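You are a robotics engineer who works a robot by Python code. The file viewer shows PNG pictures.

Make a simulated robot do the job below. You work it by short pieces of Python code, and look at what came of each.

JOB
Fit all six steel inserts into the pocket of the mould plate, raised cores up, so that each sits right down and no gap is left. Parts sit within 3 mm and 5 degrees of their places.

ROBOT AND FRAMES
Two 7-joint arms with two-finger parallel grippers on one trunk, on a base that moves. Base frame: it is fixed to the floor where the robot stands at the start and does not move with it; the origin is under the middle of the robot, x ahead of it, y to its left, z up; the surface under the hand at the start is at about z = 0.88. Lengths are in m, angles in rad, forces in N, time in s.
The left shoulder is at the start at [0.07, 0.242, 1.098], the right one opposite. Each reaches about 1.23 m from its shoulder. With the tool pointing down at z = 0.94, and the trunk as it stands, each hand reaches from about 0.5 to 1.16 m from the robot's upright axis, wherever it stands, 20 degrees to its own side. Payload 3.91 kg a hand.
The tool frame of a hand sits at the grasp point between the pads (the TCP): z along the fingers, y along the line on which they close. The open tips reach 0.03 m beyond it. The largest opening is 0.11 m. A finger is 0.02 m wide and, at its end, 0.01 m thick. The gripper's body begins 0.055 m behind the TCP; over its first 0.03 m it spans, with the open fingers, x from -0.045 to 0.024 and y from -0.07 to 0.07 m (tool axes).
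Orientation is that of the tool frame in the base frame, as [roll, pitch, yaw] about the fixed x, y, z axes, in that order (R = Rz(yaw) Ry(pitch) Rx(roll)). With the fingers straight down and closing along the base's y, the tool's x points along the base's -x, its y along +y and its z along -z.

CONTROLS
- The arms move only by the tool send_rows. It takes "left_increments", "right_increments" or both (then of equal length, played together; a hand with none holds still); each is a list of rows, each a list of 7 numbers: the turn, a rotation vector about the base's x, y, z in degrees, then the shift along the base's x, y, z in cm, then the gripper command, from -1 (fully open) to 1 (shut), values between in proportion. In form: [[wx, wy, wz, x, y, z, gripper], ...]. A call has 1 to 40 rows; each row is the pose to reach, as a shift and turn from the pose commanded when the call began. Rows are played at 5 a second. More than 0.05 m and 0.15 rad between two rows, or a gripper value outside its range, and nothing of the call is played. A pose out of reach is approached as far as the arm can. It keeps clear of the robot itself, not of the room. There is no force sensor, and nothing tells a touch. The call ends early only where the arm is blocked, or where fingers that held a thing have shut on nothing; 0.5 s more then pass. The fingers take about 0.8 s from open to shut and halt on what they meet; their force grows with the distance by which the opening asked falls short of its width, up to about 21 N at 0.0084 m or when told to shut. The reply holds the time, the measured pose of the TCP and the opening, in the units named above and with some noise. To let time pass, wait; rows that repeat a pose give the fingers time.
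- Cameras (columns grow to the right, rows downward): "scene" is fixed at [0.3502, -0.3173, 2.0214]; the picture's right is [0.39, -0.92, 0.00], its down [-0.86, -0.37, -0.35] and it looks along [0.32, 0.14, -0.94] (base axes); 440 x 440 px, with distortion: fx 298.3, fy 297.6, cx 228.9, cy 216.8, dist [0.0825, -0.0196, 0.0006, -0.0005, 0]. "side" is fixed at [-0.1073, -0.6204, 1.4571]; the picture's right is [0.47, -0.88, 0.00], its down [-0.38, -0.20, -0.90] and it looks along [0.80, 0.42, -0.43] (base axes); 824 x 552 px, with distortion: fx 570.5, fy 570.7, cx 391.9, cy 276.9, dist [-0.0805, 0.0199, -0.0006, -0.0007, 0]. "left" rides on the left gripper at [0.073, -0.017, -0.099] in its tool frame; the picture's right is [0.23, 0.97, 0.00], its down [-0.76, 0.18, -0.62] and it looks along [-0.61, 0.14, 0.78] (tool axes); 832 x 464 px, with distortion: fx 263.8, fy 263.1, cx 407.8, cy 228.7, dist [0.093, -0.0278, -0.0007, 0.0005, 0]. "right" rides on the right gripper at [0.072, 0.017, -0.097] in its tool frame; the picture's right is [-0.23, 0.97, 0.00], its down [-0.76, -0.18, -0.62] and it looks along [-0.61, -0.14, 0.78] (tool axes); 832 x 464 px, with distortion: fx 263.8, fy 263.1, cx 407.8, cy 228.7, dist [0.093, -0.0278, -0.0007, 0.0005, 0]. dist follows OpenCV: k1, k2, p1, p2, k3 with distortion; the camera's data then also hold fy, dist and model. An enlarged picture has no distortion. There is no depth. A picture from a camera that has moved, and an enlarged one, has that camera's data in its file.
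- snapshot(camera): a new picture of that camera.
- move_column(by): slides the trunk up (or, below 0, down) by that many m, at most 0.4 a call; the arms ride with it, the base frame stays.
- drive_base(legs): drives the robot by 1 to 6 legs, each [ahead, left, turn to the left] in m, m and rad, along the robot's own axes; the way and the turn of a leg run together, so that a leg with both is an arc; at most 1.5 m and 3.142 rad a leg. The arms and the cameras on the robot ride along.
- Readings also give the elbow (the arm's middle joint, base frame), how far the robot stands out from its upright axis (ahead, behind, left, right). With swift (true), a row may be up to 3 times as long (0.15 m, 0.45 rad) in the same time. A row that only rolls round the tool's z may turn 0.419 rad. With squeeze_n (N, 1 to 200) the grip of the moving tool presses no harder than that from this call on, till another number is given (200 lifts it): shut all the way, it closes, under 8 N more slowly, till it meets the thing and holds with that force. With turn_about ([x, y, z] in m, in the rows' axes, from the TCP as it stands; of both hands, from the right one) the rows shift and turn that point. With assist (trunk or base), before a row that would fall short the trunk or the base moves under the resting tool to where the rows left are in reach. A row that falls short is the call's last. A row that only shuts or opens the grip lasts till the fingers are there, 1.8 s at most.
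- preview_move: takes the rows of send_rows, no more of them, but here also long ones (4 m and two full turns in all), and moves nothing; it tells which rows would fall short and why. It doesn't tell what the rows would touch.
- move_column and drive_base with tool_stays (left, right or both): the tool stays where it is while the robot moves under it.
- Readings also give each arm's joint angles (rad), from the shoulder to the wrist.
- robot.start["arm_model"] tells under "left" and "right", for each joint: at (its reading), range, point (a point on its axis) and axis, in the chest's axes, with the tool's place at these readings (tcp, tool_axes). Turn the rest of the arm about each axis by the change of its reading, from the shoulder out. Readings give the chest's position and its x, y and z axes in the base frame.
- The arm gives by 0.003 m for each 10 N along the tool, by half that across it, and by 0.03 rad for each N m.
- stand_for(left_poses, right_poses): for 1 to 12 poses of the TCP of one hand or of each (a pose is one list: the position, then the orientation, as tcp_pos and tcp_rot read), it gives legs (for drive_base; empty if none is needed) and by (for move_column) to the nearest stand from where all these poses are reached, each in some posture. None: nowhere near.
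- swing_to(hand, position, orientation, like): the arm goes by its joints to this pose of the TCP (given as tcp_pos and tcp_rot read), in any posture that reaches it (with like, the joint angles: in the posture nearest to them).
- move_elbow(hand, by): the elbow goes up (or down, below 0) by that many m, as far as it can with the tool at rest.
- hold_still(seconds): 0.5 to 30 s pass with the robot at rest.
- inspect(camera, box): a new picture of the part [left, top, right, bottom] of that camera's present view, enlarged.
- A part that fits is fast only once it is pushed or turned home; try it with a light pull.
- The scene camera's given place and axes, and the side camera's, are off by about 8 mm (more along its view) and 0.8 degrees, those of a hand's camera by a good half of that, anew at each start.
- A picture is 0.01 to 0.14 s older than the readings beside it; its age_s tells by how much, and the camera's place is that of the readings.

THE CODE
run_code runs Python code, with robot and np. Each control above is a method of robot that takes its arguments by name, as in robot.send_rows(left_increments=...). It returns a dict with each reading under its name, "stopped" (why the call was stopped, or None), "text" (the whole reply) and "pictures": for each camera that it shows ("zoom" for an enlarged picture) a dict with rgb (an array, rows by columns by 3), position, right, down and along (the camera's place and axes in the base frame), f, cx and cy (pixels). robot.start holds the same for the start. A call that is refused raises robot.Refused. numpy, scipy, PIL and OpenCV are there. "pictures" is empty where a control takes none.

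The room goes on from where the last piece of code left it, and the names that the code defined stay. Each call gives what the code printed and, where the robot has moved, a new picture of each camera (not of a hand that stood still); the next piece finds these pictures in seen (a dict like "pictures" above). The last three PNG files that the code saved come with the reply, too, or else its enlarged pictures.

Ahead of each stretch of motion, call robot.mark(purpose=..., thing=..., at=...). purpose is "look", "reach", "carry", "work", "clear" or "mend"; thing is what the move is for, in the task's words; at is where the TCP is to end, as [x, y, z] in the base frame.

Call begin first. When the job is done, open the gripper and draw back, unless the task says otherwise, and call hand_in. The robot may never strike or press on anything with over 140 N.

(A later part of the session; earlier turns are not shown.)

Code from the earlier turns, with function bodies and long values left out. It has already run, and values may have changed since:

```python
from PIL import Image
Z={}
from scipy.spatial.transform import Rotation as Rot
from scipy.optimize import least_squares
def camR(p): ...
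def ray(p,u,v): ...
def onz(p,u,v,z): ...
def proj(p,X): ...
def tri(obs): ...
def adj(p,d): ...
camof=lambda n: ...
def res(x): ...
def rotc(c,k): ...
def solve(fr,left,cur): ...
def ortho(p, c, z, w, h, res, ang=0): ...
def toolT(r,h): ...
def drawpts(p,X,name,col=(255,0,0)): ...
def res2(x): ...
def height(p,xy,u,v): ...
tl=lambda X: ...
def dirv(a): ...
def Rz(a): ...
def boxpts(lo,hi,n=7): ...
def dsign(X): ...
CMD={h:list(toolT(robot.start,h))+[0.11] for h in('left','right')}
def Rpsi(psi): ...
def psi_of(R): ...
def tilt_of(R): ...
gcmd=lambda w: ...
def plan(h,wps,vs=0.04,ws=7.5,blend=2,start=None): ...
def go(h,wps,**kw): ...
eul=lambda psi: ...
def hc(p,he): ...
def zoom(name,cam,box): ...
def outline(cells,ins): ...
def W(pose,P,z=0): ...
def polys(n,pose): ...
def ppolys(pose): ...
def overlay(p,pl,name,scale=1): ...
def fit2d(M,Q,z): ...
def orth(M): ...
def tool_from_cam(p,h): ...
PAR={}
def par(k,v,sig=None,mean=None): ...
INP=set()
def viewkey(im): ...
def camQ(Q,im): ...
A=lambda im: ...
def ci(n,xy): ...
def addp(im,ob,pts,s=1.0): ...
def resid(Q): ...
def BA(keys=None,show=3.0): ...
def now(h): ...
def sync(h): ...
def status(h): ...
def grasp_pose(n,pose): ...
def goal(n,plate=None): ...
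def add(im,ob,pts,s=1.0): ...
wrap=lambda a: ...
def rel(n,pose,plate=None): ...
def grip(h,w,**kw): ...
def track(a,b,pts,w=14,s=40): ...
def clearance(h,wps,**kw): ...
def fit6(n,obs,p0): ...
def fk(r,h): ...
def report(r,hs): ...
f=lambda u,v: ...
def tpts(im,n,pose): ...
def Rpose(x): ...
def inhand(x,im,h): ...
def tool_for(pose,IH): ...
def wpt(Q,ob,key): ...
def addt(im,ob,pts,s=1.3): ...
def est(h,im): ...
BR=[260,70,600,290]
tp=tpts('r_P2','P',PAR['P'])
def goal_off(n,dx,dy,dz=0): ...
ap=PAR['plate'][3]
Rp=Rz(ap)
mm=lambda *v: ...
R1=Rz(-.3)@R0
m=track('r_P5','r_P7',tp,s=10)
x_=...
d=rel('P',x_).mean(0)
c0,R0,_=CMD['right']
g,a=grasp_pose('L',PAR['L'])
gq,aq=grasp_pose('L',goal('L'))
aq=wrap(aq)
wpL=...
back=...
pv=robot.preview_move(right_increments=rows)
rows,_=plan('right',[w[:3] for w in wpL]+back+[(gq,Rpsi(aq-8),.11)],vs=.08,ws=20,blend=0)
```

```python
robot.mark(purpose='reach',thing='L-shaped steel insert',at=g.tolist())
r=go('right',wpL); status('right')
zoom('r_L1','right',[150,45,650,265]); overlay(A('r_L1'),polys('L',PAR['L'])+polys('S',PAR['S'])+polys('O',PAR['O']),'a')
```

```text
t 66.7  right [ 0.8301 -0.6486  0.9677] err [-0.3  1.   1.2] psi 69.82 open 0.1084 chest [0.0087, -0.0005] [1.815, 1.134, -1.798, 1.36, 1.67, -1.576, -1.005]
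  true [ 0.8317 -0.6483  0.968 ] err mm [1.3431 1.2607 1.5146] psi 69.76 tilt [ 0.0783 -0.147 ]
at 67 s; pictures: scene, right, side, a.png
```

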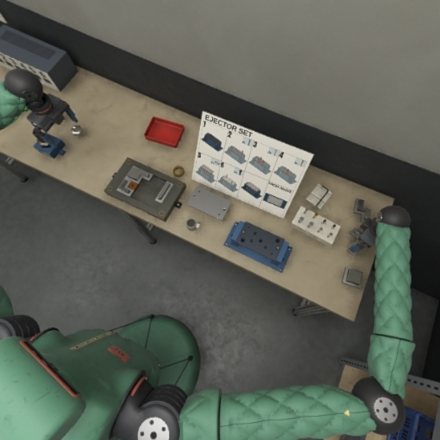

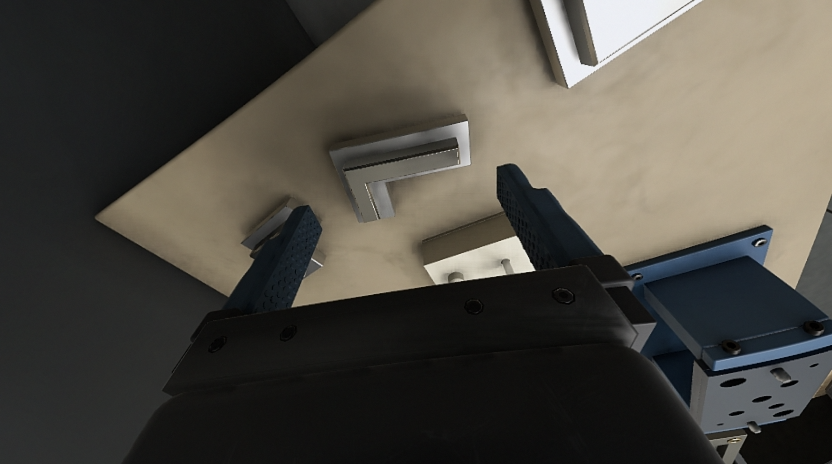

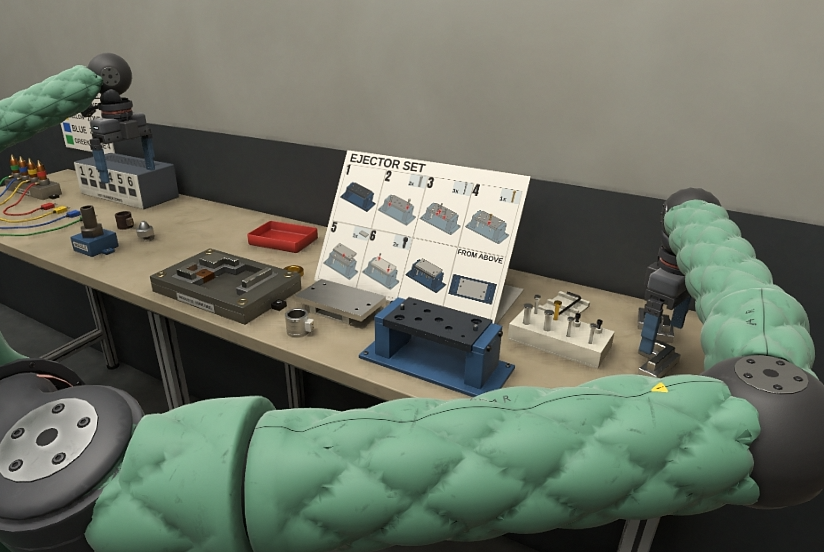

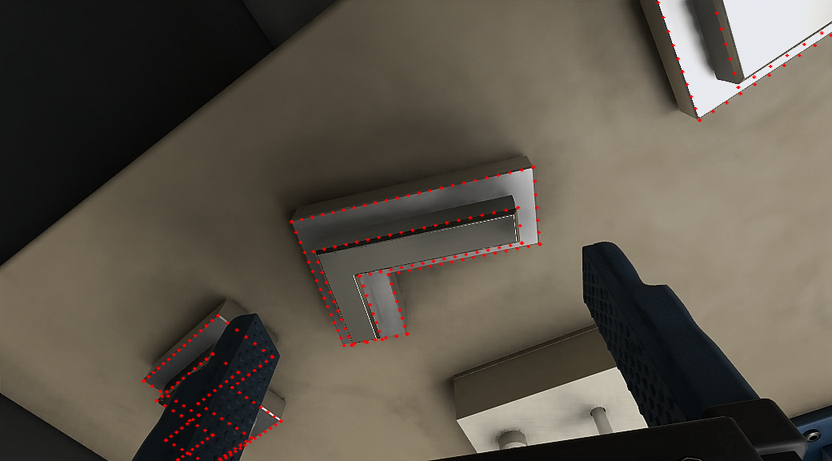

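```python
addp('r_L1','L',{(0,0):(532,168),(0,1):(538,244),(2,2):(406,335),(3,0):(290,222),(2,1):(389,271)}); addp('r_L1','O',{(2,2):(698,119)},1.5); addp('r_L1','S',{(0,0):(218,315),(2,0):(142,380)},1.3)
BA(['L','O','S',viewkey('r_L1')],show=9); CMD['right'][0]=est('right','r_L1')[0]; print(CMD['right'][0])
g,a=grasp_pose('L',PAR['L'])
r=go('right',[(g+[0,0,.028],Rpsi(a),.11,.02),(g,Rpsi(a),.11,.012)]); t,R=status('right')
r=grip('right',0); status('right')
zoom('r_L2','right',BR); overlay(A('r_L2'),polys('L',PAR['L']),'a'); tp=tpts('r_L2','L',PAR['L'])
if abs(r['right_opening']-.0953)<.0015:
    robot.mark(purpose='carry',thing='L-shaped steel insert',at=gq.tolist())
    r=go('right',[(g+[0,0,.014],Rpsi(a),0,.007)],blend=1); status('right')
    zoom('r_L3','right',BR); overlay(A('r_L3'),[],'b')
    print(np.c_[tp,track('r_L2','r_L3',tp)])
```

```text
rms 0.8703979955455622
[ 0.8314 -0.6482  0.968 ]
t 68.2  right [ 0.8317 -0.6499  0.9135] err [ 1.3 -0.4 -3. ] psi 69.82 open 0.1084 chest [0.0087, -0.0005] [1.761, 1.14, -1.826, 1.367, 1.663, -1.497, -1.005]
  true [ 0.8295 -0.6501  0.9147] err mm [-0.8978 -0.577  -1.7541] psi 69.75 tilt [ 0.1936 -0.1522]
t 69.2  right [ 0.8314 -0.6498  0.9136] err [ 1.  -0.3 -2.9] psi 69.82 open 0.0955 chest [0.0087, -0.0005] [1.761, 1.14, -1.826, 1.367, 1.663, -1.499, -1.005]
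  true [ 0.8293 -0.65    0.9148] err mm [-1.1341 -0.4723 -1.6448] psi 69.75 tilt [ 0.2561 -0.0707]
t 70.4  right [ 0.8328 -0.65    0.9258] err [ 2.4 -0.5 -4.7] psi 69.76 open 0.0955 chest [0.0094, -0.001] [1.77, 1.138, -1.813, 1.361, 1.665, -1.52, -1.007]
  true [ 0.8314 -0.6503  0.9278] err mm [ 0.9568 -0.8117 -2.6559] psi 69.75 tilt [0.351  0.2304]
[[533.   184.    -0.33  17.86   0.45]
 [155.   262.    -0.07   0.1    0.85]
 [243.   425.    -0.01   0.02   0.98]
 [336.   410.    -0.05  -0.1    0.95]
 [307.   333.     0.03   0.09   0.96]
 [538.   292.    -0.01  -0.02   1.  ]
 [505.   263.     0.     0.01   1.  ]
 [193.   321.     0.05   0.04   0.98]
 [254.   436.     0.04  -0.01   0.97]
 [291.   431.    -0.01  -0.     0.96]
 [252.   347.    -0.01  -0.04   0.85]
 [509.   302.     0.    -0.04   0.99]]
at 70 s; pictures: scene, right, side, a.png, b.png
```

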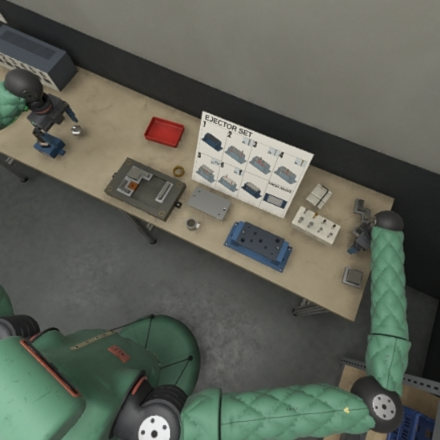

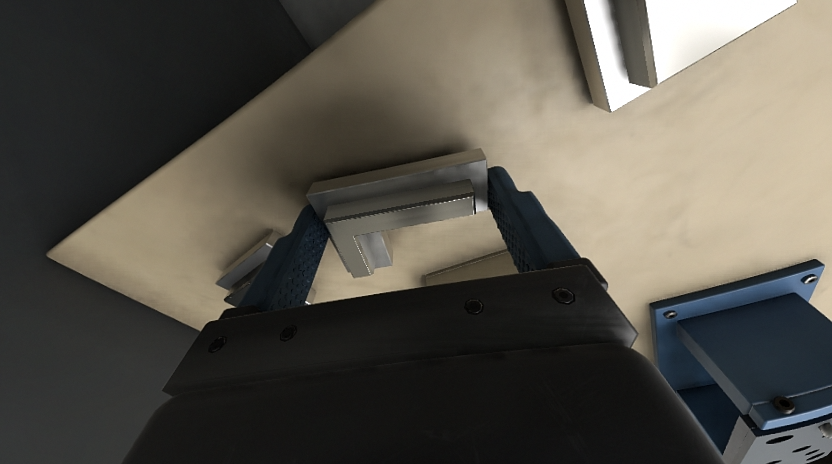

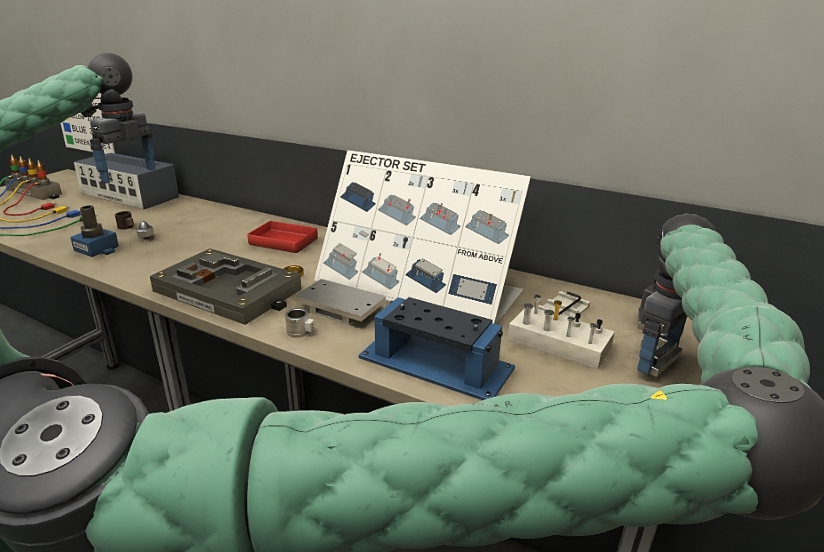

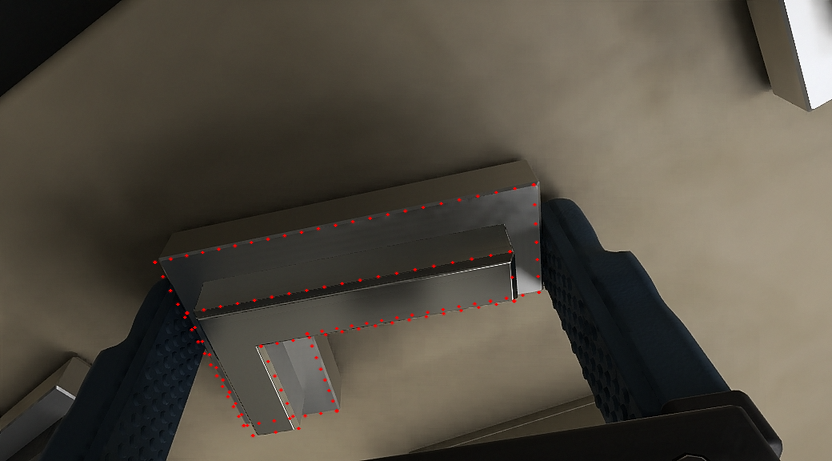

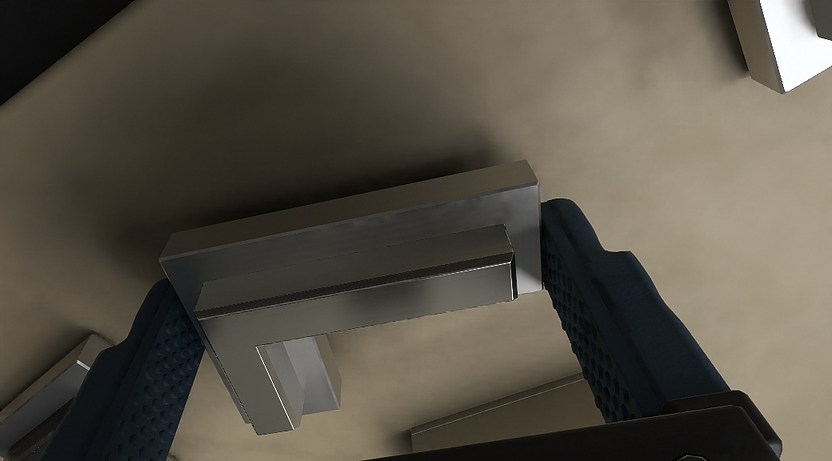

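```python
LOBS=[(.0005,0,{(0,0):(537,182),(0,1):(542,290),(2,2):(339,410),(3,0):(159,261),(3,2):(247,423)}),(.0106,.0151,{(0,0):(510,262),(0,1):(513,300),(2,1):(256,346),(2,2):(294,430),(3,2):(258,435),(3,0):(198,320)})]
xL=fit6('L',[('r_L3',*o) for o in LOBS],PAR['L']); IH=inhand(xL,'r_L3','right'); print(IH[0],psi_of(IH[1]),tilt_of(IH[1]))
gq,Rq=tool_for(goal_off('L',-.4,0),IH); print(gq,psi_of(Rq))
CMD['right'][0]=CMD['right'][0]+[.0005,-.001,-.0025]
wp=[(g+[-.005,0,.115],Rpsi(a),0,.022),([.74,-.45,1.04],Rpsi(22),0,.034),([.70,-.15,1.04],Rpsi(-35),0,.034),(gq+[0,-.01,.065],Rq,0,.034),(gq+[0,0,.042],Rq,0,.015),(gq+[0,0,.021],Rq,0,.01)]
clearance('right',wp,blend=3); rows,_=plan('right',wp,blend=3); pv=robot.preview_move(right_increments=rows)['text']; print(pv)
if pv.startswith('every'):
    r=go('right',wp,blend=3); status('right')
    zoom('r_L5','right',BR)
    zoom('r_L6','right',[130,10,670,310]); overlay(A('r_L6'),[],'a')
    zoom('sd_L6','side',[170,225,300,312]); overlay(A('sd_L6'),polys('L',goal_off('L',0,0,21)),'b')
    zoom('l_L6','left',[300,210,460,300]); overlay(A('l_L6'),polys('L',goal_off('L',0,0,21)),'c')
```

```text
fit [  0.7786  -0.6538   0.9087 -20.3261  -0.0107   0.1442] rms 0.47
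[0.0482 0.0216 0.0192] 90.07496181621258 [0.3092 0.2065]
[0.6861 0.1576 0.9374] -92.67140732225737
36 rows, clearance {'house': 0.156, 'back': 0.139, 'cam': 0.236, 'ring': 0.156}
every row is in reach
t 78.8  right [0.684  0.1577 0.9583] err [-2.1  0.1 -0.1] psi -92.51 open 0.0955 chest [0.01, 0.0044] [2.016, 0.18, -1.974, 1.751, 1.962, -1.208, 3.025]
  true [0.6831 0.158  0.9576] err mm [-2.9626  0.417  -0.8098] psi -92.51 tilt [-0.3672  0.0263]
at 79 s; pictures: scene, right, side, a.png, b.png, c.png
```

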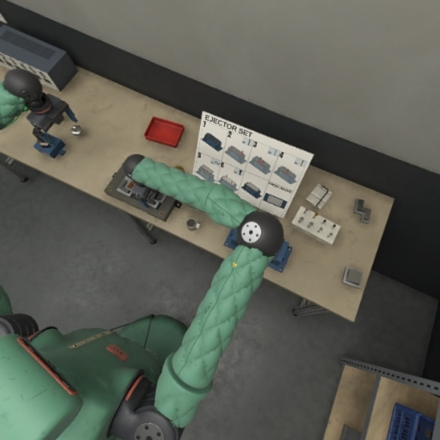

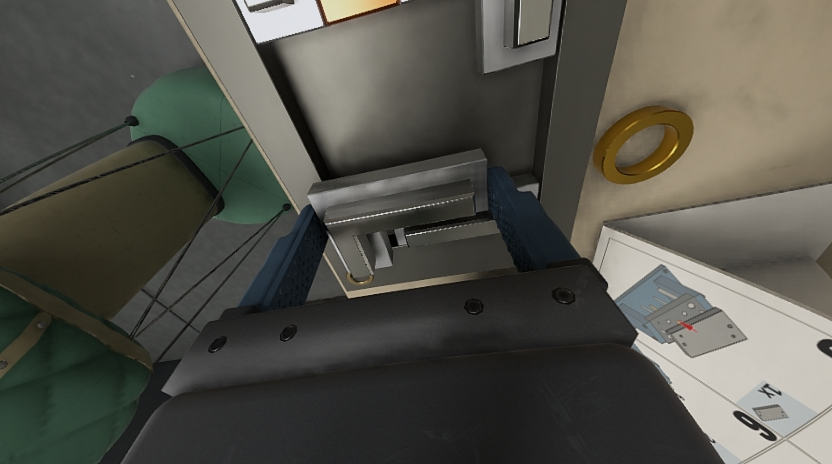

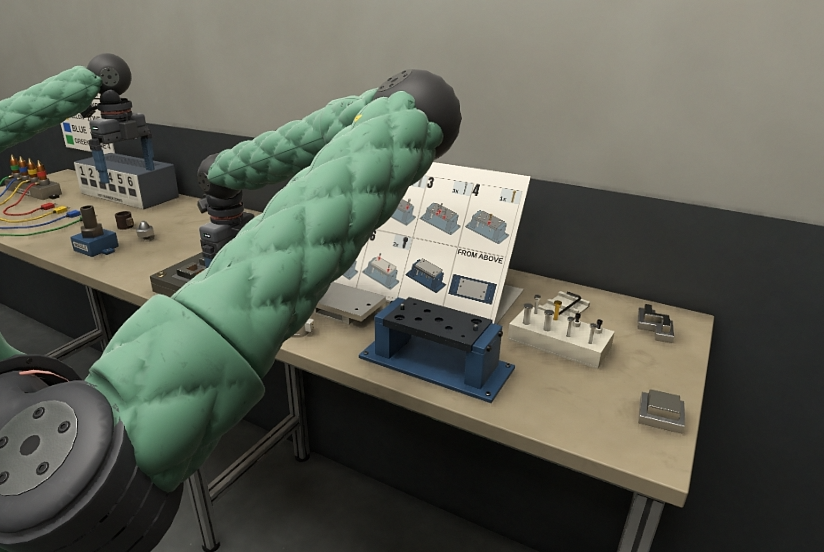

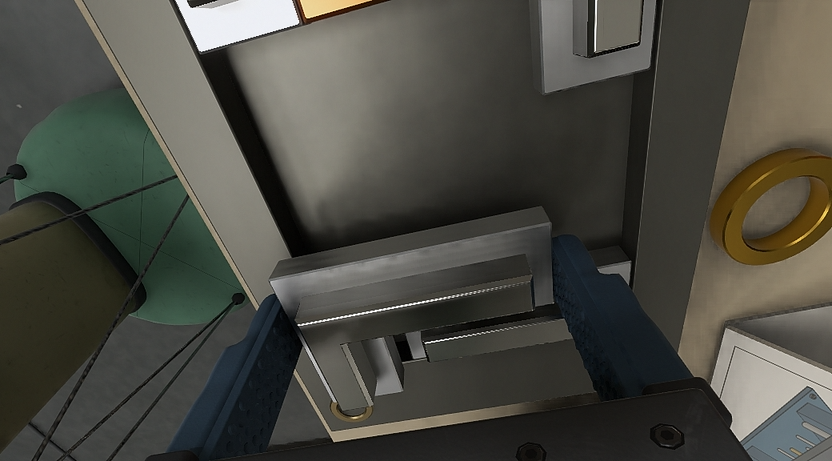

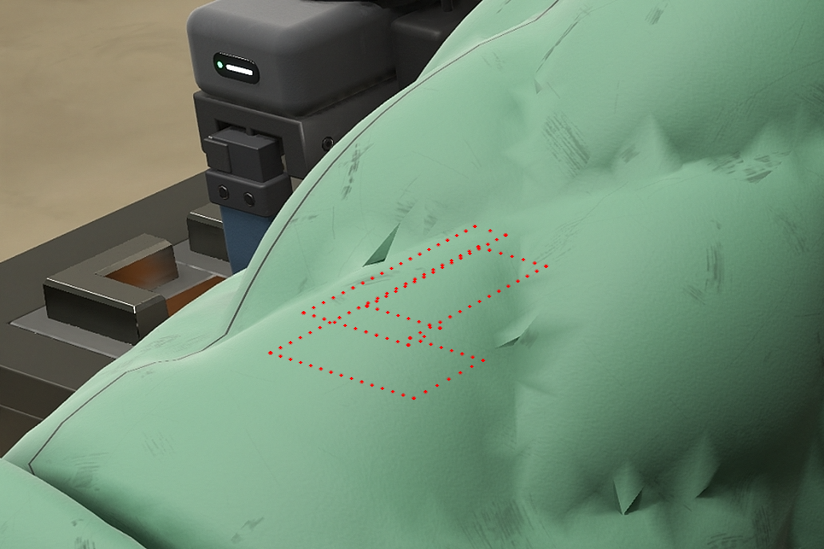

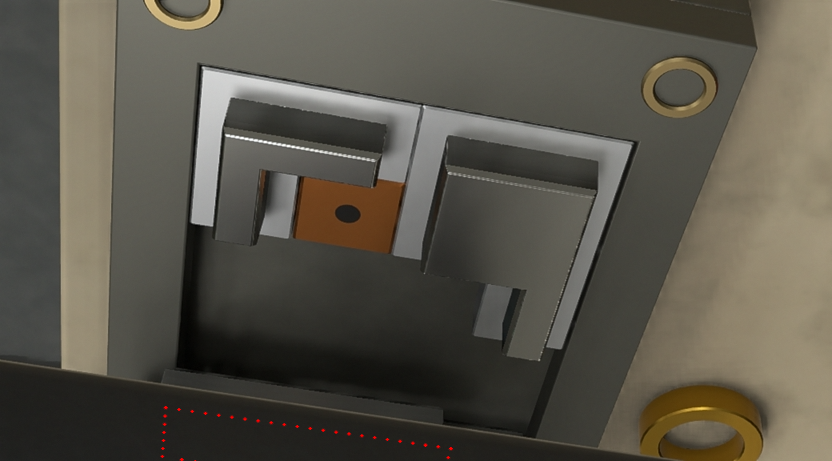

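```python
def bright(n,f,name): Image.fromarray((255*(Z[n]['rgb']/255.)**f).astype(np.uint8)).save(name+'.png')
zoom('r_L7','right',[290,200,480,305]); bright('r_L7',.7,'a')
zoom('r_L8','right',[160,0,520,200]); bright('r_L8',.7,'b')
zoom('r_L9','right',[380,20,760,230]); bright('r_L9',.6,'c')
```

```text
at 79 s; pictures: a.png, b.png, c.png
```

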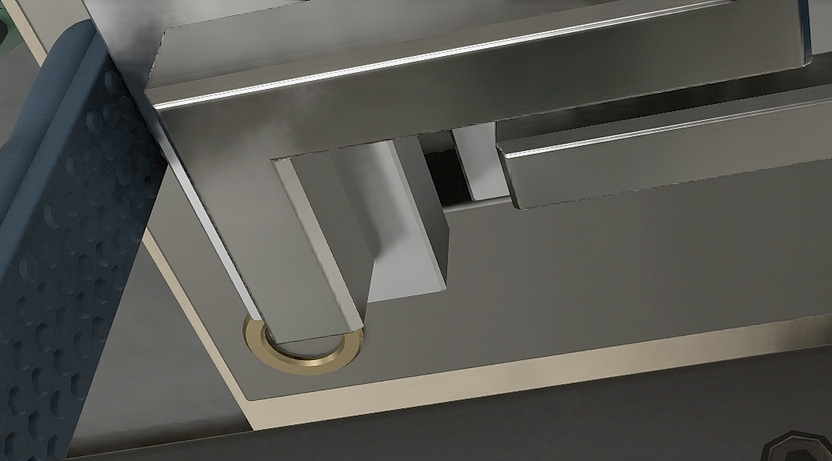

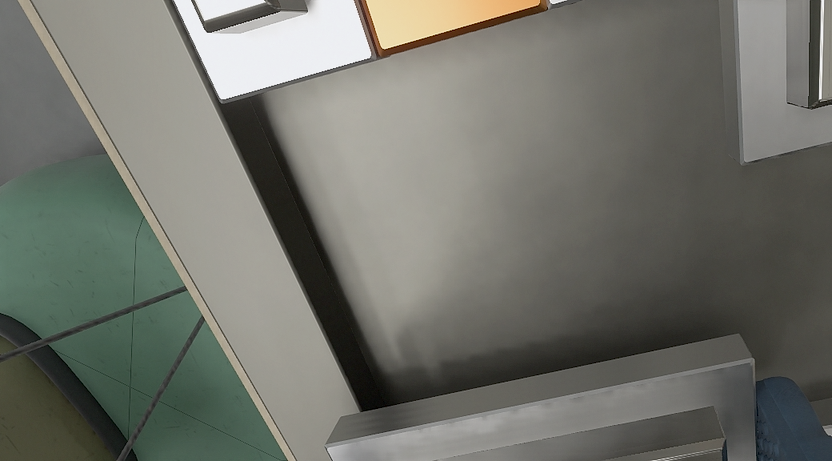

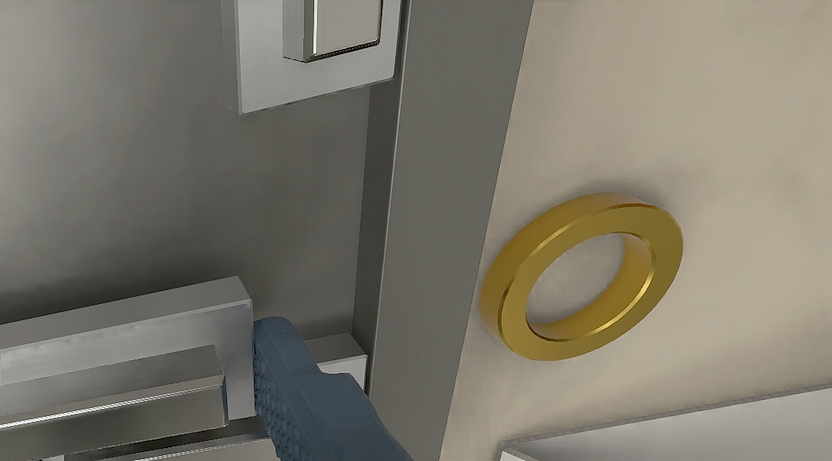

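```python
LN=[]; EDG={'near':(('p',0),('p',3)),'far':(('p',1),('p',2)),'right':(('p',0),('p',1)),'left':(('p',3),('p',2)),'onear':(('o',0),('o',3)),'ofar':(('o',1),('o',2)),'oright':(('o',0),('o',1)),'oleft':(('o',3),('o',2))}
def addl(im,d,s=1.0):
    add(im,'plate',{})
    for e,pts in d.items():
        for u,v in pts: LN.append((im,e,u,v,s))
_res0=resid
def resid(Q):
    out=[]; cams={}
    for im,e,u,v,s in LN:
        if im not in cams: cams[im]=camQ(Q,im)
        p=cams[im]; a_,b_=[camR(p)@(wpt(Q,'plate',k)-p['position']) for k in EDG[e]]; n=np.cross(a_,b_)
        out.append((n@[u-p['cx'],v-p['cy'],p['f']])/np.hypot(n[0],n[1])/s)
    return np.r_[_res0(Q),out]
for n in('P3','I3'): par(n,goal(n[0]),[.002,.002,.02,.7]); INP.add(n)
par('L2',np.r_[goal_off('L',0,0,21),0,0],[.02,.02,.02,5,1,1])
addl('r_L8',{'near':[(170,0),(360,410)],'onear':[(45,0),(296,460)]}); addp('r_L8','V3',{(2,0):(220,102),(2,1):(374,58)},1.5); addp('r_L8','P3',{(0,1):(744,164)}); addp('r_L8','L2',{(3,0):(325,446),(0,0):(753,359)})
addl('r_L9',{'far':[(410,0),(370,395)],'ofar':[(533,0),(442,460)]}); addp('r_L9','P3',{(0,1):(241,114),(0,0):(393,79)}); addp('r_L9','I3',{(3,1):(365,355)}); addp('r_L9','L2',{(0,0):(251,299)})
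add('r_L7','plate',{('o',0):(247,400)},1.3); addl('r_L7',{'right':[(445,211),(510,201)],'oright':[(830,314)]},1.3); addp('r_L7','I3',{(0,0):(474,201)},1.3); addt('r_L7','I3',{(0,0):(520,209),(0,1):(506,156)})
addp('r_L7','L2',{(2,2):(445,290),(3,2):(251,320)},1.3); addt('r_L7','L2',{(2,2):(350,332),(3,2):(277,342),(2,1):(273,160),(3,0):(156,108),(0,1):(803,65)},1.5)
addp('l_L6','P3',{(3,2):(424,106),(3,0):(632,143),(0,0):(561,349),(0,1):(474,336),(1,2):(393,256)}); add('l_L6','plate',{('p',3):(198,63),('p',2):(637,141),('d',0):(348,213.5),('r',2):(679,87)})
addp('l_I11','I3',{(0,0):(351,37),(0,1):(511,76),(3,1):(390,425)}); add('l_I11','plate',{('r',1):(190,413)}); addl('l_I11',{'right':[(356,0),(313,230)],'oright':[(118,0),(126,440)]})
addp('sd_I11','I3',{(0,0):(311,442),(0,1):(224,414),(3,0):(557,305)},1.3); add('sd_I11','plate',{('p',1):(561,302),('p',2):(58,158),('r',1):(639,310),('r',0):(276,518)},1.3)
SD=BA(show=3.9)
for k in ['c3','k3','C','g','gp','zin','plate','L2',viewkey('r_L6')]: print(k,PAR[k],SD[k])
for n in('V3','P3','I3','L2'): rel(n[0],PAR[n])
x_=fit6('L',[('r_L5',*o) for o in LOBS],PAR['L2']); rel('L',x_);
```

```text
rms 0.8736361945133264
  bad l_V10 plate ('c', 1) [-2.2173 -3.3802]
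  bad l_P6 P2 3 [-4.7455 -0.9243]
c3 [ 0.0025 -0.0038 -0.0134  0.0065  0.0052 -0.0054] [0.0004 0.0004 0.0007 0.0022 0.0021 0.0014]
k3 [ 0.0002 -0.0009 -0.0004] [0.0026 0.0017 0.0017]
C [0.032] [0.]
g [0.0005] [0.]
gp [0.0007] [0.0001]
zin [-0.0001] [0.0002]
plate [ 0.6367  0.1174  0.9182 -2.7433] [0.0003 0.0003 0.0005 0.0575]
L2 [  0.7326   0.1779   0.9388 177.1065   0.2477   0.5024] [0.0003 0.0004 0.0006 0.176  0.2542 0.2916]
v3_0.7033_0.2298_1.0541 [ 0.0001  0.0003  0.0004  0.0011 -0.0002 -0.0001] [0.0004 0.0004 0.0004 0.0014 0.0013 0.0012]
V off mm [-0.05  0.11  0.  ] yaw 0.24 corner z [0. 0. 0. 0. 0. 0.]
P off mm [-0.24  0.01 -0.08] yaw 0.01 corner z [-0.1 -0.1 -0.1 -0.1 -0.1 -0.1]
I off mm [-0.6  -0.47 -0.11] yaw 0.14 corner z [-0.1 -0.1 -0.1 -0.1]
L off mm [-3.11  1.15 21.01] yaw -0.15 corner z [20.7 21.5 21.3 21.  21.1 20.5]
fit [  0.7324   0.178    0.9389 177.4258   0.1318   0.1675] rms 0.47
L off mm [-3.18  0.99 20.76] yaw 0.17 corner z [20.7 21.  20.8 20.7 20.8 20.6]
at 79 s; pictures: none, as the robot has not moved
```

```python
c0,R0,_=CMD['right']
r=go('right',[(c0+mm(2.6,-.9,-3.8),R0,0,.003)],blend=0); status('right')
zoom('r_L10','right',[290,200,480,305]); bright('r_L10',.7,'a')
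zoom('r_L11','right',[160,0,520,200]); bright('r_L11',.7,'b')
zoom('r_L12','right',[380,20,760,230]); bright('r_L12',.6,'c'); zoom('r_L13','right',BR);
```

```text
t 79.5  right [0.6872 0.1568 0.9544] err [-1.4  0.2 -0.2] psi -92.51 open 0.0955 chest [0.0101, 0.0043] [2.012, 0.182, -1.976, 1.749, 1.958, -1.208, 3.021]
  true [0.6872 0.1563 0.954 ] err mm [-1.4375 -0.2186 -0.5613] psi -92.58 tilt [-0.4173 -0.0139]
at 80 s; pictures: scene, side, a.png, b.png, c.png
```

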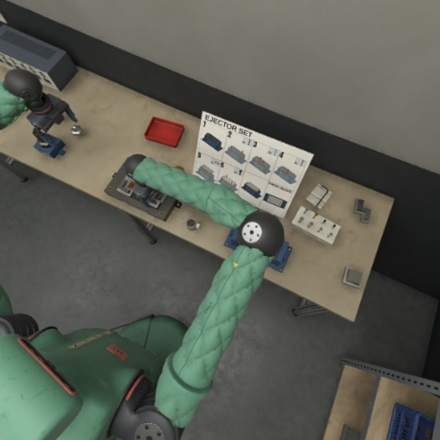

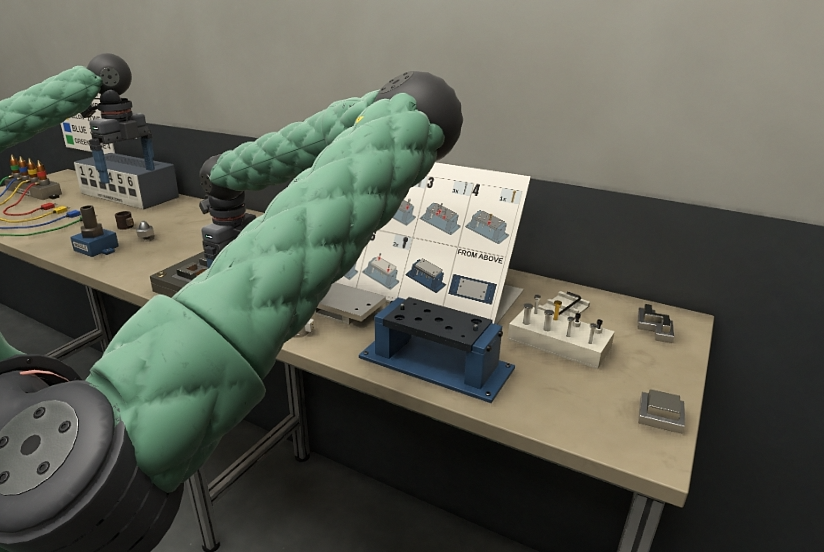

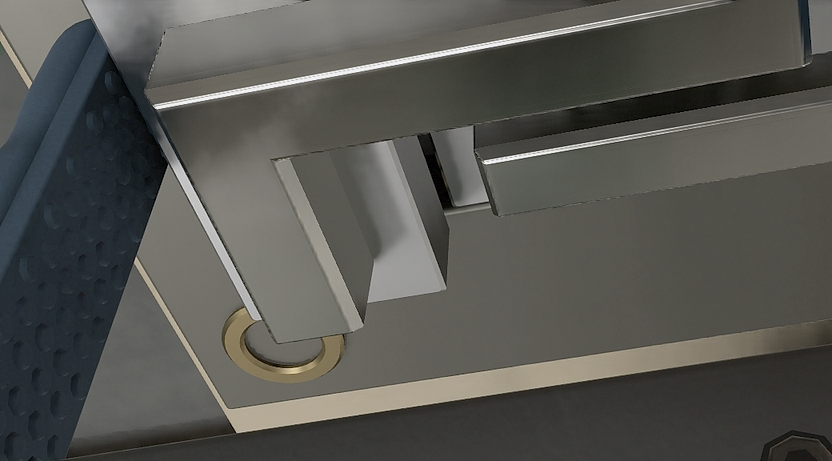

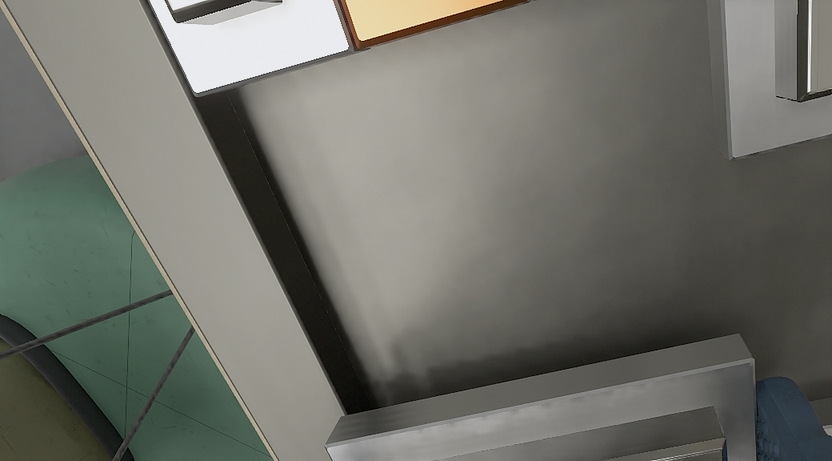

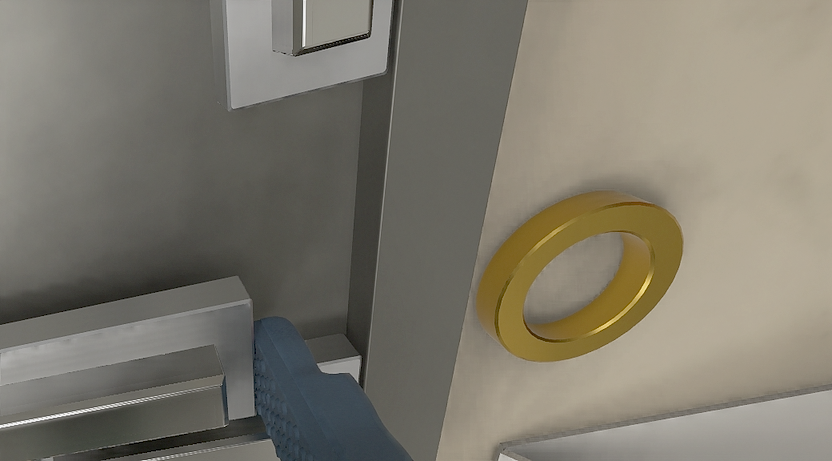

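```python
def follow(sets,pose):
    """sets: [(old image,new image,[(u,v,z above plate)])]; returns the held part's new pose"""
    obs=[]
    for a_,b_,pts in sets:
        m=track(a_,b_,[p[:2] for p in pts],w=12,s=45)
        for p,k in zip(pts,m):
            if k[2]>.85: obs.append((a_,onz(A(a_),p[0],p[1],PAR['plate'][2]+p[2]),np.array(p[:2])+k[:2]))
    c=pose[:3]
    f=lambda x:np.r_[np.concatenate([proj(A(a_),Rot.from_rotvec(x[3:]).inv().apply(X-c-x[:3])+c)[0]-uv for a_,X,uv in obs])/.4,x[3:]/.005]
    s=least_squares(f,np.zeros(6),loss='soft_l1',x_scale=.001); R=Rot.from_rotvec(s.x[3:]).as_matrix()@Rpose(pose)
    yaw=np.degrees(np.arctan2(R[1,0]-R[0,1],R[0,0]+R[1,1])); print(len(obs),'pts, rms px',(.4*np.sqrt((s.fun**2).mean())).round(2))
    return np.r_[c+s.x[:3],yaw,np.degrees([-R[1,2],R[0,2]])]
FP=[('r_L7',[290,200,480,305],[(247,400,0),(520,209,.015),(506,156,.015)]),('r_L8',[160,0,520,200],[(220,102,0),(374,58,0),(744,164,0)]),('r_L9',[380,20,760,230],[(241,114,0),(393,79,0),(365,355,0)])]
def where(n,pose):
    for nm,bx,_ in FP: zoom(nm+'n','right',bx)
    x_=follow([(nm,nm+'n',p) for nm,_,p in FP],pose); return rel(n,x_).mean(0)
d=where('L',PAR['L2'])
c0,R0,_=CMD['right']; dx=-.45-d[0]; dy=.1-d[1]
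r=go('right',[(c0+mm(dx,dy,-1.5),R0,0,.002),(c0+mm(dx,dy-.5,11.5-d[2]),R0,0,.0025)],blend=0); status('right')
d=where('L',PAR['L2']); zoom('r_L14','right',BR); print(np.median(np.abs(track('r_L13','r_L14',tp,s=10)[:,:2]),0)); bright('r_L8n',.7,'a'); bright('r_L7n',.7,'b')
```

```text
8 pts, rms px 0.12
L off mm [-0.35 -0.76 18.12] yaw -0.17 corner z [17.7 18.6 18.4 18.1 18.2 17.6]
t 80.7  right [0.6871 0.1557 0.9467] err [-1.5 -1.2 -1.3] psi -92.51 open 0.0955 chest [0.0099, 0.0045] [2.004, 0.182, -1.979, 1.747, 1.953, -1.203, 3.021]
  true [0.6888 0.1568 0.948 ] err mm [ 0.2748 -0.1487  0.0155] psi -92.49 tilt [-0.2586  0.1536]
7 pts, rms px 0.27
L off mm [-0.03 -0.52 11.77] yaw -0.16 corner z [11.2 12.4 12.2 11.8 11.9 11.1]
[0.04 0.02]
at 81 s; pictures: scene, right, side, a.png, b.png
```

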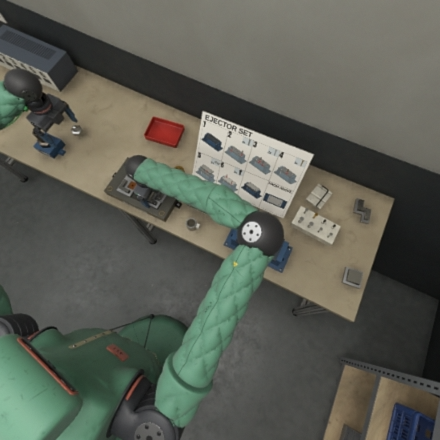

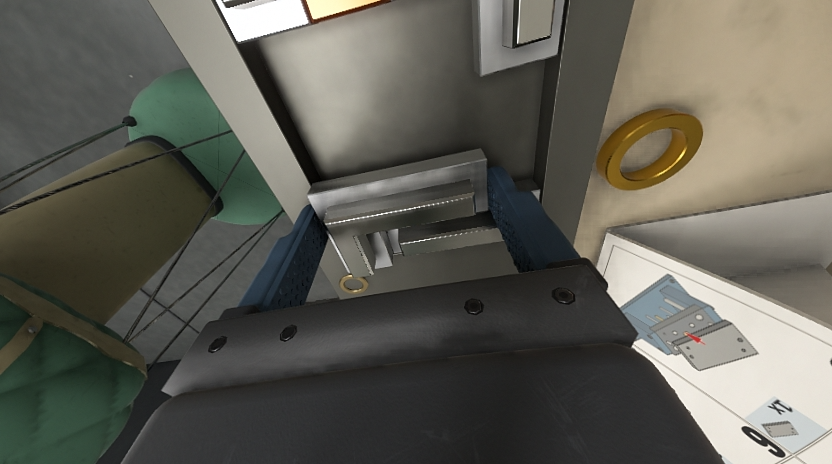

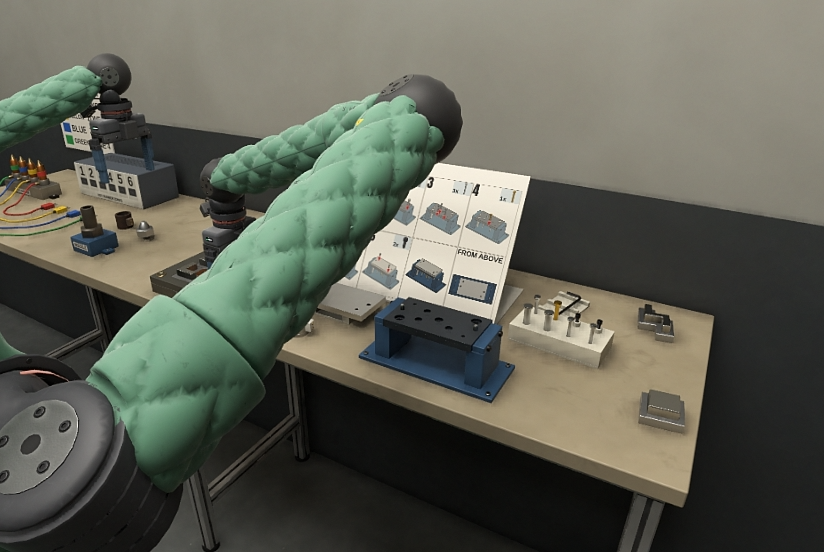

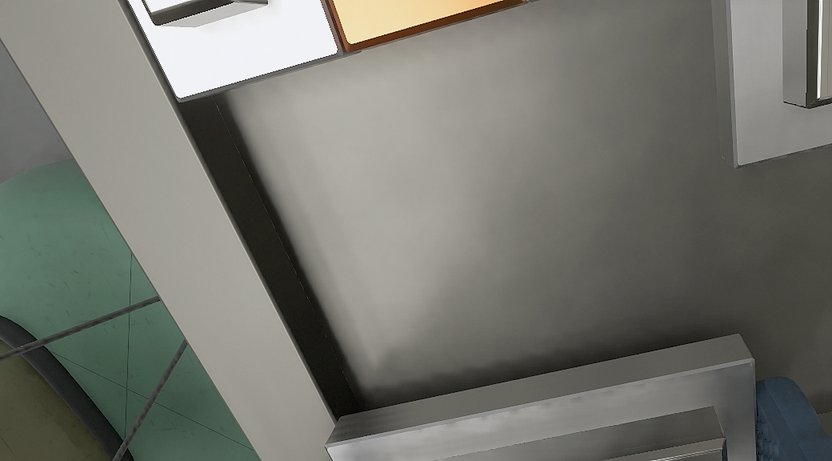

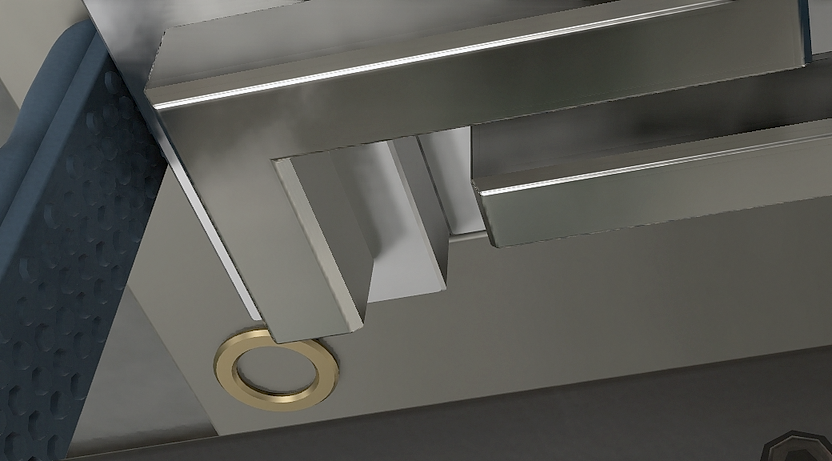

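```python
c0,R0,_=CMD['right']
robot.mark(purpose='clear',thing='L-shaped steel insert',at=(c0+[0,0,.06]).tolist())
grip('right',.104)
zoom('r_L15','right',[250,110,570,290]); overlay(A('r_L15'),polys('L',goal('L')),'a')
```

```text
t 81.5  right [0.6867 0.1556 0.9469] err [-1.9 -1.3 -1.1] psi -92.45 open 0.1044 chest [0.0094, 0.0041] [2.004, 0.176, -1.981, 1.744, 1.953, -1.208, 3.021]
at 82 s; pictures: scene, right, side, a.png
```

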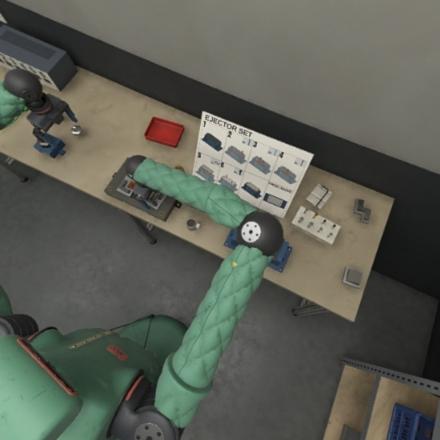

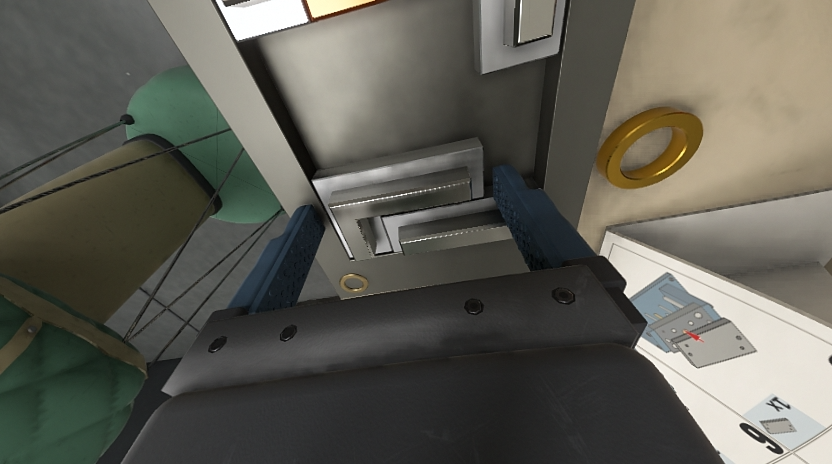

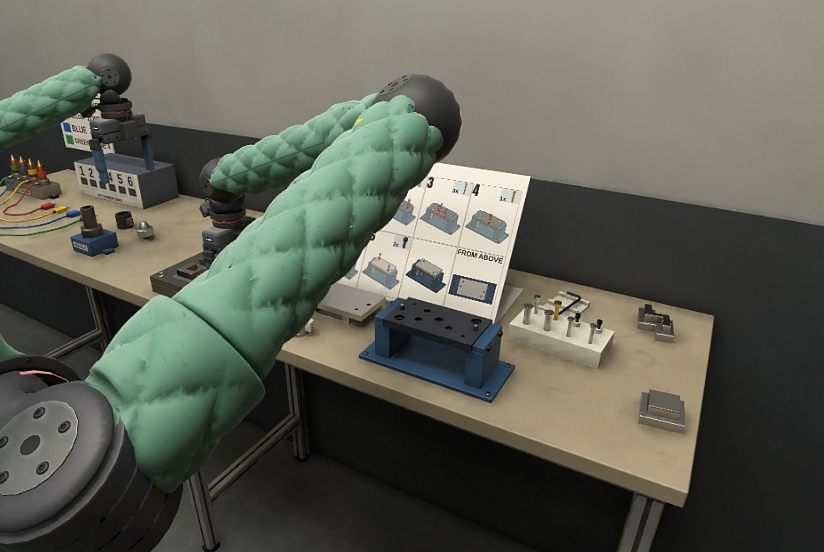

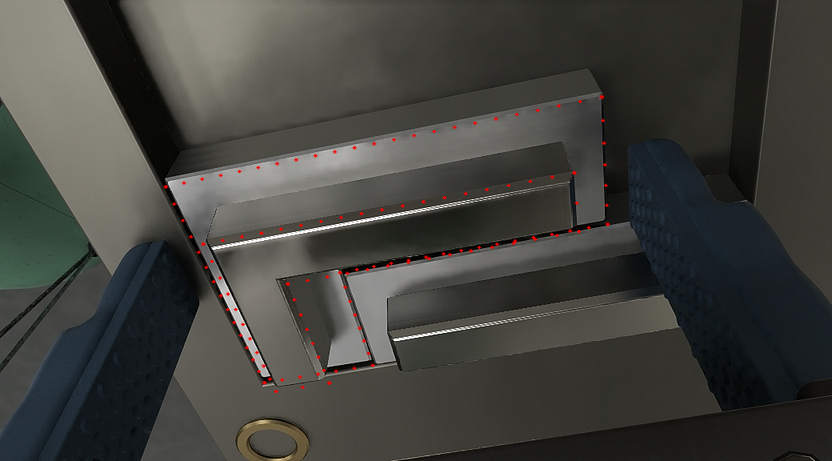

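```python
par('L3',goal('L'),[.003,.003,.02,1]); INP.add('L3')
addp('r_L15','L3',{(3,0):(167,181),(0,0):(601,93),(0,1):(604,221),(2,1):(338,269),(2,2):(370,360),(3,2):(267,376)})
addp('r_L15','I3',{(0,0):(376,364),(0,1):(344,275),(3,1):(748,200)}); addt('r_L15','I3',{(0,0):(402,370),(0,1):(394,340)})
add('r_L15','plate',{('p',0):(262,386),('r',0):(273,440)}); addl('r_L15',{'near':[(75,0)],'far':[(776,0),(753,200)],'onear':[(0,102)]})
BA(['L3','I3',viewkey('r_L15')],show=9)
for n in('I3','L3'): print(rel(n[0],PAR[n])[:,:2].round(1).tolist())
```

```text
rms 0.8994712035850703
I off mm [-0.54 -0.44 -0.09] yaw 0.19 corner z [-0.1 -0.1 -0.1 -0.1]
[[-0.5, -0.6], [-0.5, -0.3], [-0.6, -0.3], [-0.6, -0.6]]
L off mm [-0.11  0.64 -0.1 ] yaw -0.35 corner z [-0.1 -0.1 -0.1 -0.1 -0.1 -0.1]
[[0.1, 0.3], [0.1, 0.9], [-0.3, 0.9], [-0.3, 0.7], [-0.1, 0.7], [-0.1, 0.3]]
at 82 s; pictures: none, as the robot has not moved
```

```python
robot.mark(purpose='work',thing='L-shaped steel insert',at=(c0+mm(-.4,-2,0)).tolist())
r=grip('right',0)
r=go('right',[(c0+mm(-.4,-2.0,0),R0,0,.001)],blend=0)
zoom('r_L16','right',[250,110,570,290]); overlay(A('r_L16'),[],'a')
print(track('r_L15','r_L16',[(167,181),(601,93),(370,360),(278,279),(394,340),(402,370),(273,440)]))
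```

```text
t 82.6  right [0.6874 0.1569 0.9487] err [-1.2 -0.   0.7] psi -92.62 open 0.0779 chest [0.0094, 0.0041] [2.012, 0.175, -1.988, 1.745, 1.96, -1.201, 3.021]
t 83.8  right [0.6864 0.155  0.9484] err [-1.7  0.1  0.4] psi -92.74 open 0.0779 chest [0.0095, 0.0044] [2.012, 0.18, -1.988, 1.751, 1.957, -1.197, 3.023]
[[-1.67  0.05  0.96]
 [-4.23 -3.74  0.93]
 [-0.96 -3.06  0.77]
 [10.13 26.62  0.51]
 [-1.11 -5.14  0.94]
 [-0.64 -4.02  0.94]
 [-2.32 -2.68  0.94]]
at 84 s; pictures: scene, right, side, a.png
```

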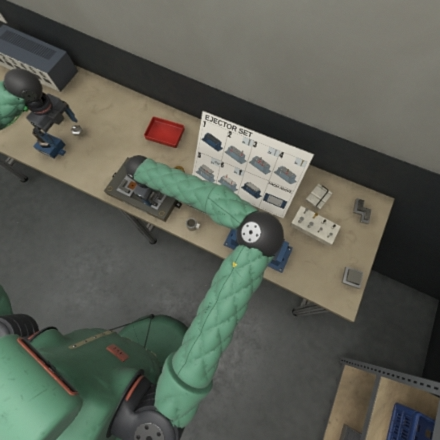

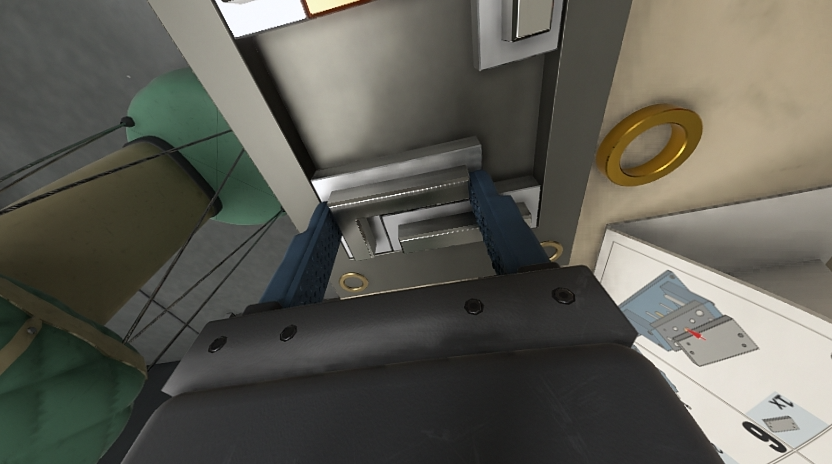

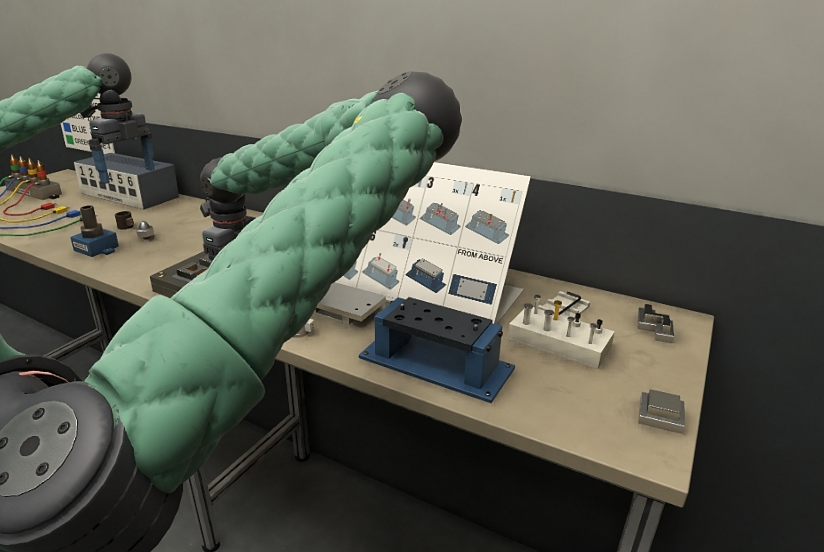

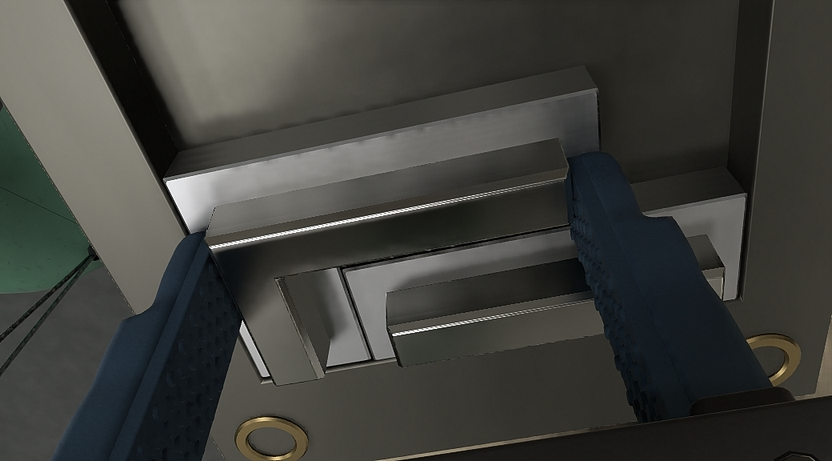

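```python
par('L4',goal('L'),[.003,.003,.02,1]); INP.add('L4')
addp('r_L16','L4',{(3,0):(164,181),(0,0):(597,89),(2,1):(337,267),(2,2):(369,359),(3,2):(265,376)})
addp('r_L16','I3',{(0,0):(375,360),(0,1):(343,270),(3,1):(745,194),(3,0):(737,298)})
add('r_L16','plate',{('p',0):(259,383),('p',1):(742,299),('r',0):(271,437.5)}); addl('r_L16',{'near':[(70,0)],'far':[(773,0)]})
BA(['L4','I3',viewkey('r_L16')],show=9)
for n in('I3','L4'): print(rel(n[0],PAR[n])[:,:2].round(1).tolist())
```

```text
rms 0.9162635048312694
I off mm [-0.52 -0.45 -0.09] yaw 0.2 corner z [-0.1 -0.1 -0.1 -0.1]
[[-0.5, -0.6], [-0.5, -0.3], [-0.6, -0.3], [-0.6, -0.6]]
L off mm [-0.37 -0.23 -0.07] yaw -0.03 corner z [-0.1 -0.1 -0.1 -0.1 -0.1 -0.1]
[[-0.4, -0.3], [-0.4, -0.2], [-0.4, -0.2], [-0.4, -0.2], [-0.4, -0.2], [-0.4, -0.3]]
at 84 s; pictures: none, as the robot has not moved
```

```python
robot.mark(purpose='clear',thing='L-shaped steel insert',at=(c0+[0,0,.06]).tolist())
grip('right',.092); c0,R0,_=CMD['right']
HG=.0215
g,a=grasp_pose('S',PAR['S']); gq,aq=grasp_pose('S',goal('S')); aq=wrap(aq); print(g,a,gq,aq)
wpS=[(c0+[0,0,.055],R0,.092,.025),([.71,-.15,1.04],Rpsi(-50),.084,.046),([.80,-.5,1.04],Rpsi(-10),.084,.046),(g+[0,0,.085],Rpsi(a),.084,.04),(g+[0,0,.05],Rpsi(a),.084,.02)]
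clearance('right',wpS); pv=robot.preview_move(right_increments=plan('right',wpS)[0])['text']; print(pv)
if pv.startswith('every'):
    robot.mark(purpose='reach',thing='S-shaped steel insert',at=g.tolist())
    r=go('right',wpS); status('right')
    zoom('r_S1','right',[250,45,590,245]); overlay(A('r_S1'),polys('S',PAR['S']),'a')
```

```text
t 84.3  right [0.6883 0.1539 0.9471] err [ 0.2 -1.  -0.9] psi -92.74 open 0.0915 chest [0.0095, 0.0042] [2.011, 0.18, -1.988, 1.749, 1.958, -1.199, 3.021]
[ 0.97   -0.6356  0.9176] 6.095874011571421 [0.7363 0.1927 0.9397] 87.25666155450062
27 rows, clearance {'house': 0.099, 'back': 0.097, 'cam': 0.201, 'ring': 0.122}
every row is in reach
t 90.3  right [ 0.9694 -0.635   0.9664] err [-0.6  0.6 -1.2] psi 6.22 open 0.085 chest [0.0098, 0.0002] [1.808, 0.819, -1.941, 0.881, 1.819, -1.513, -0.08]
  true [ 0.9695 -0.6358  0.9672] err mm [-0.4789 -0.215  -0.3893] psi 6.2 tilt [-0.0014 -0.2355]
at 90 s; pictures: scene, right, side, a.png
```

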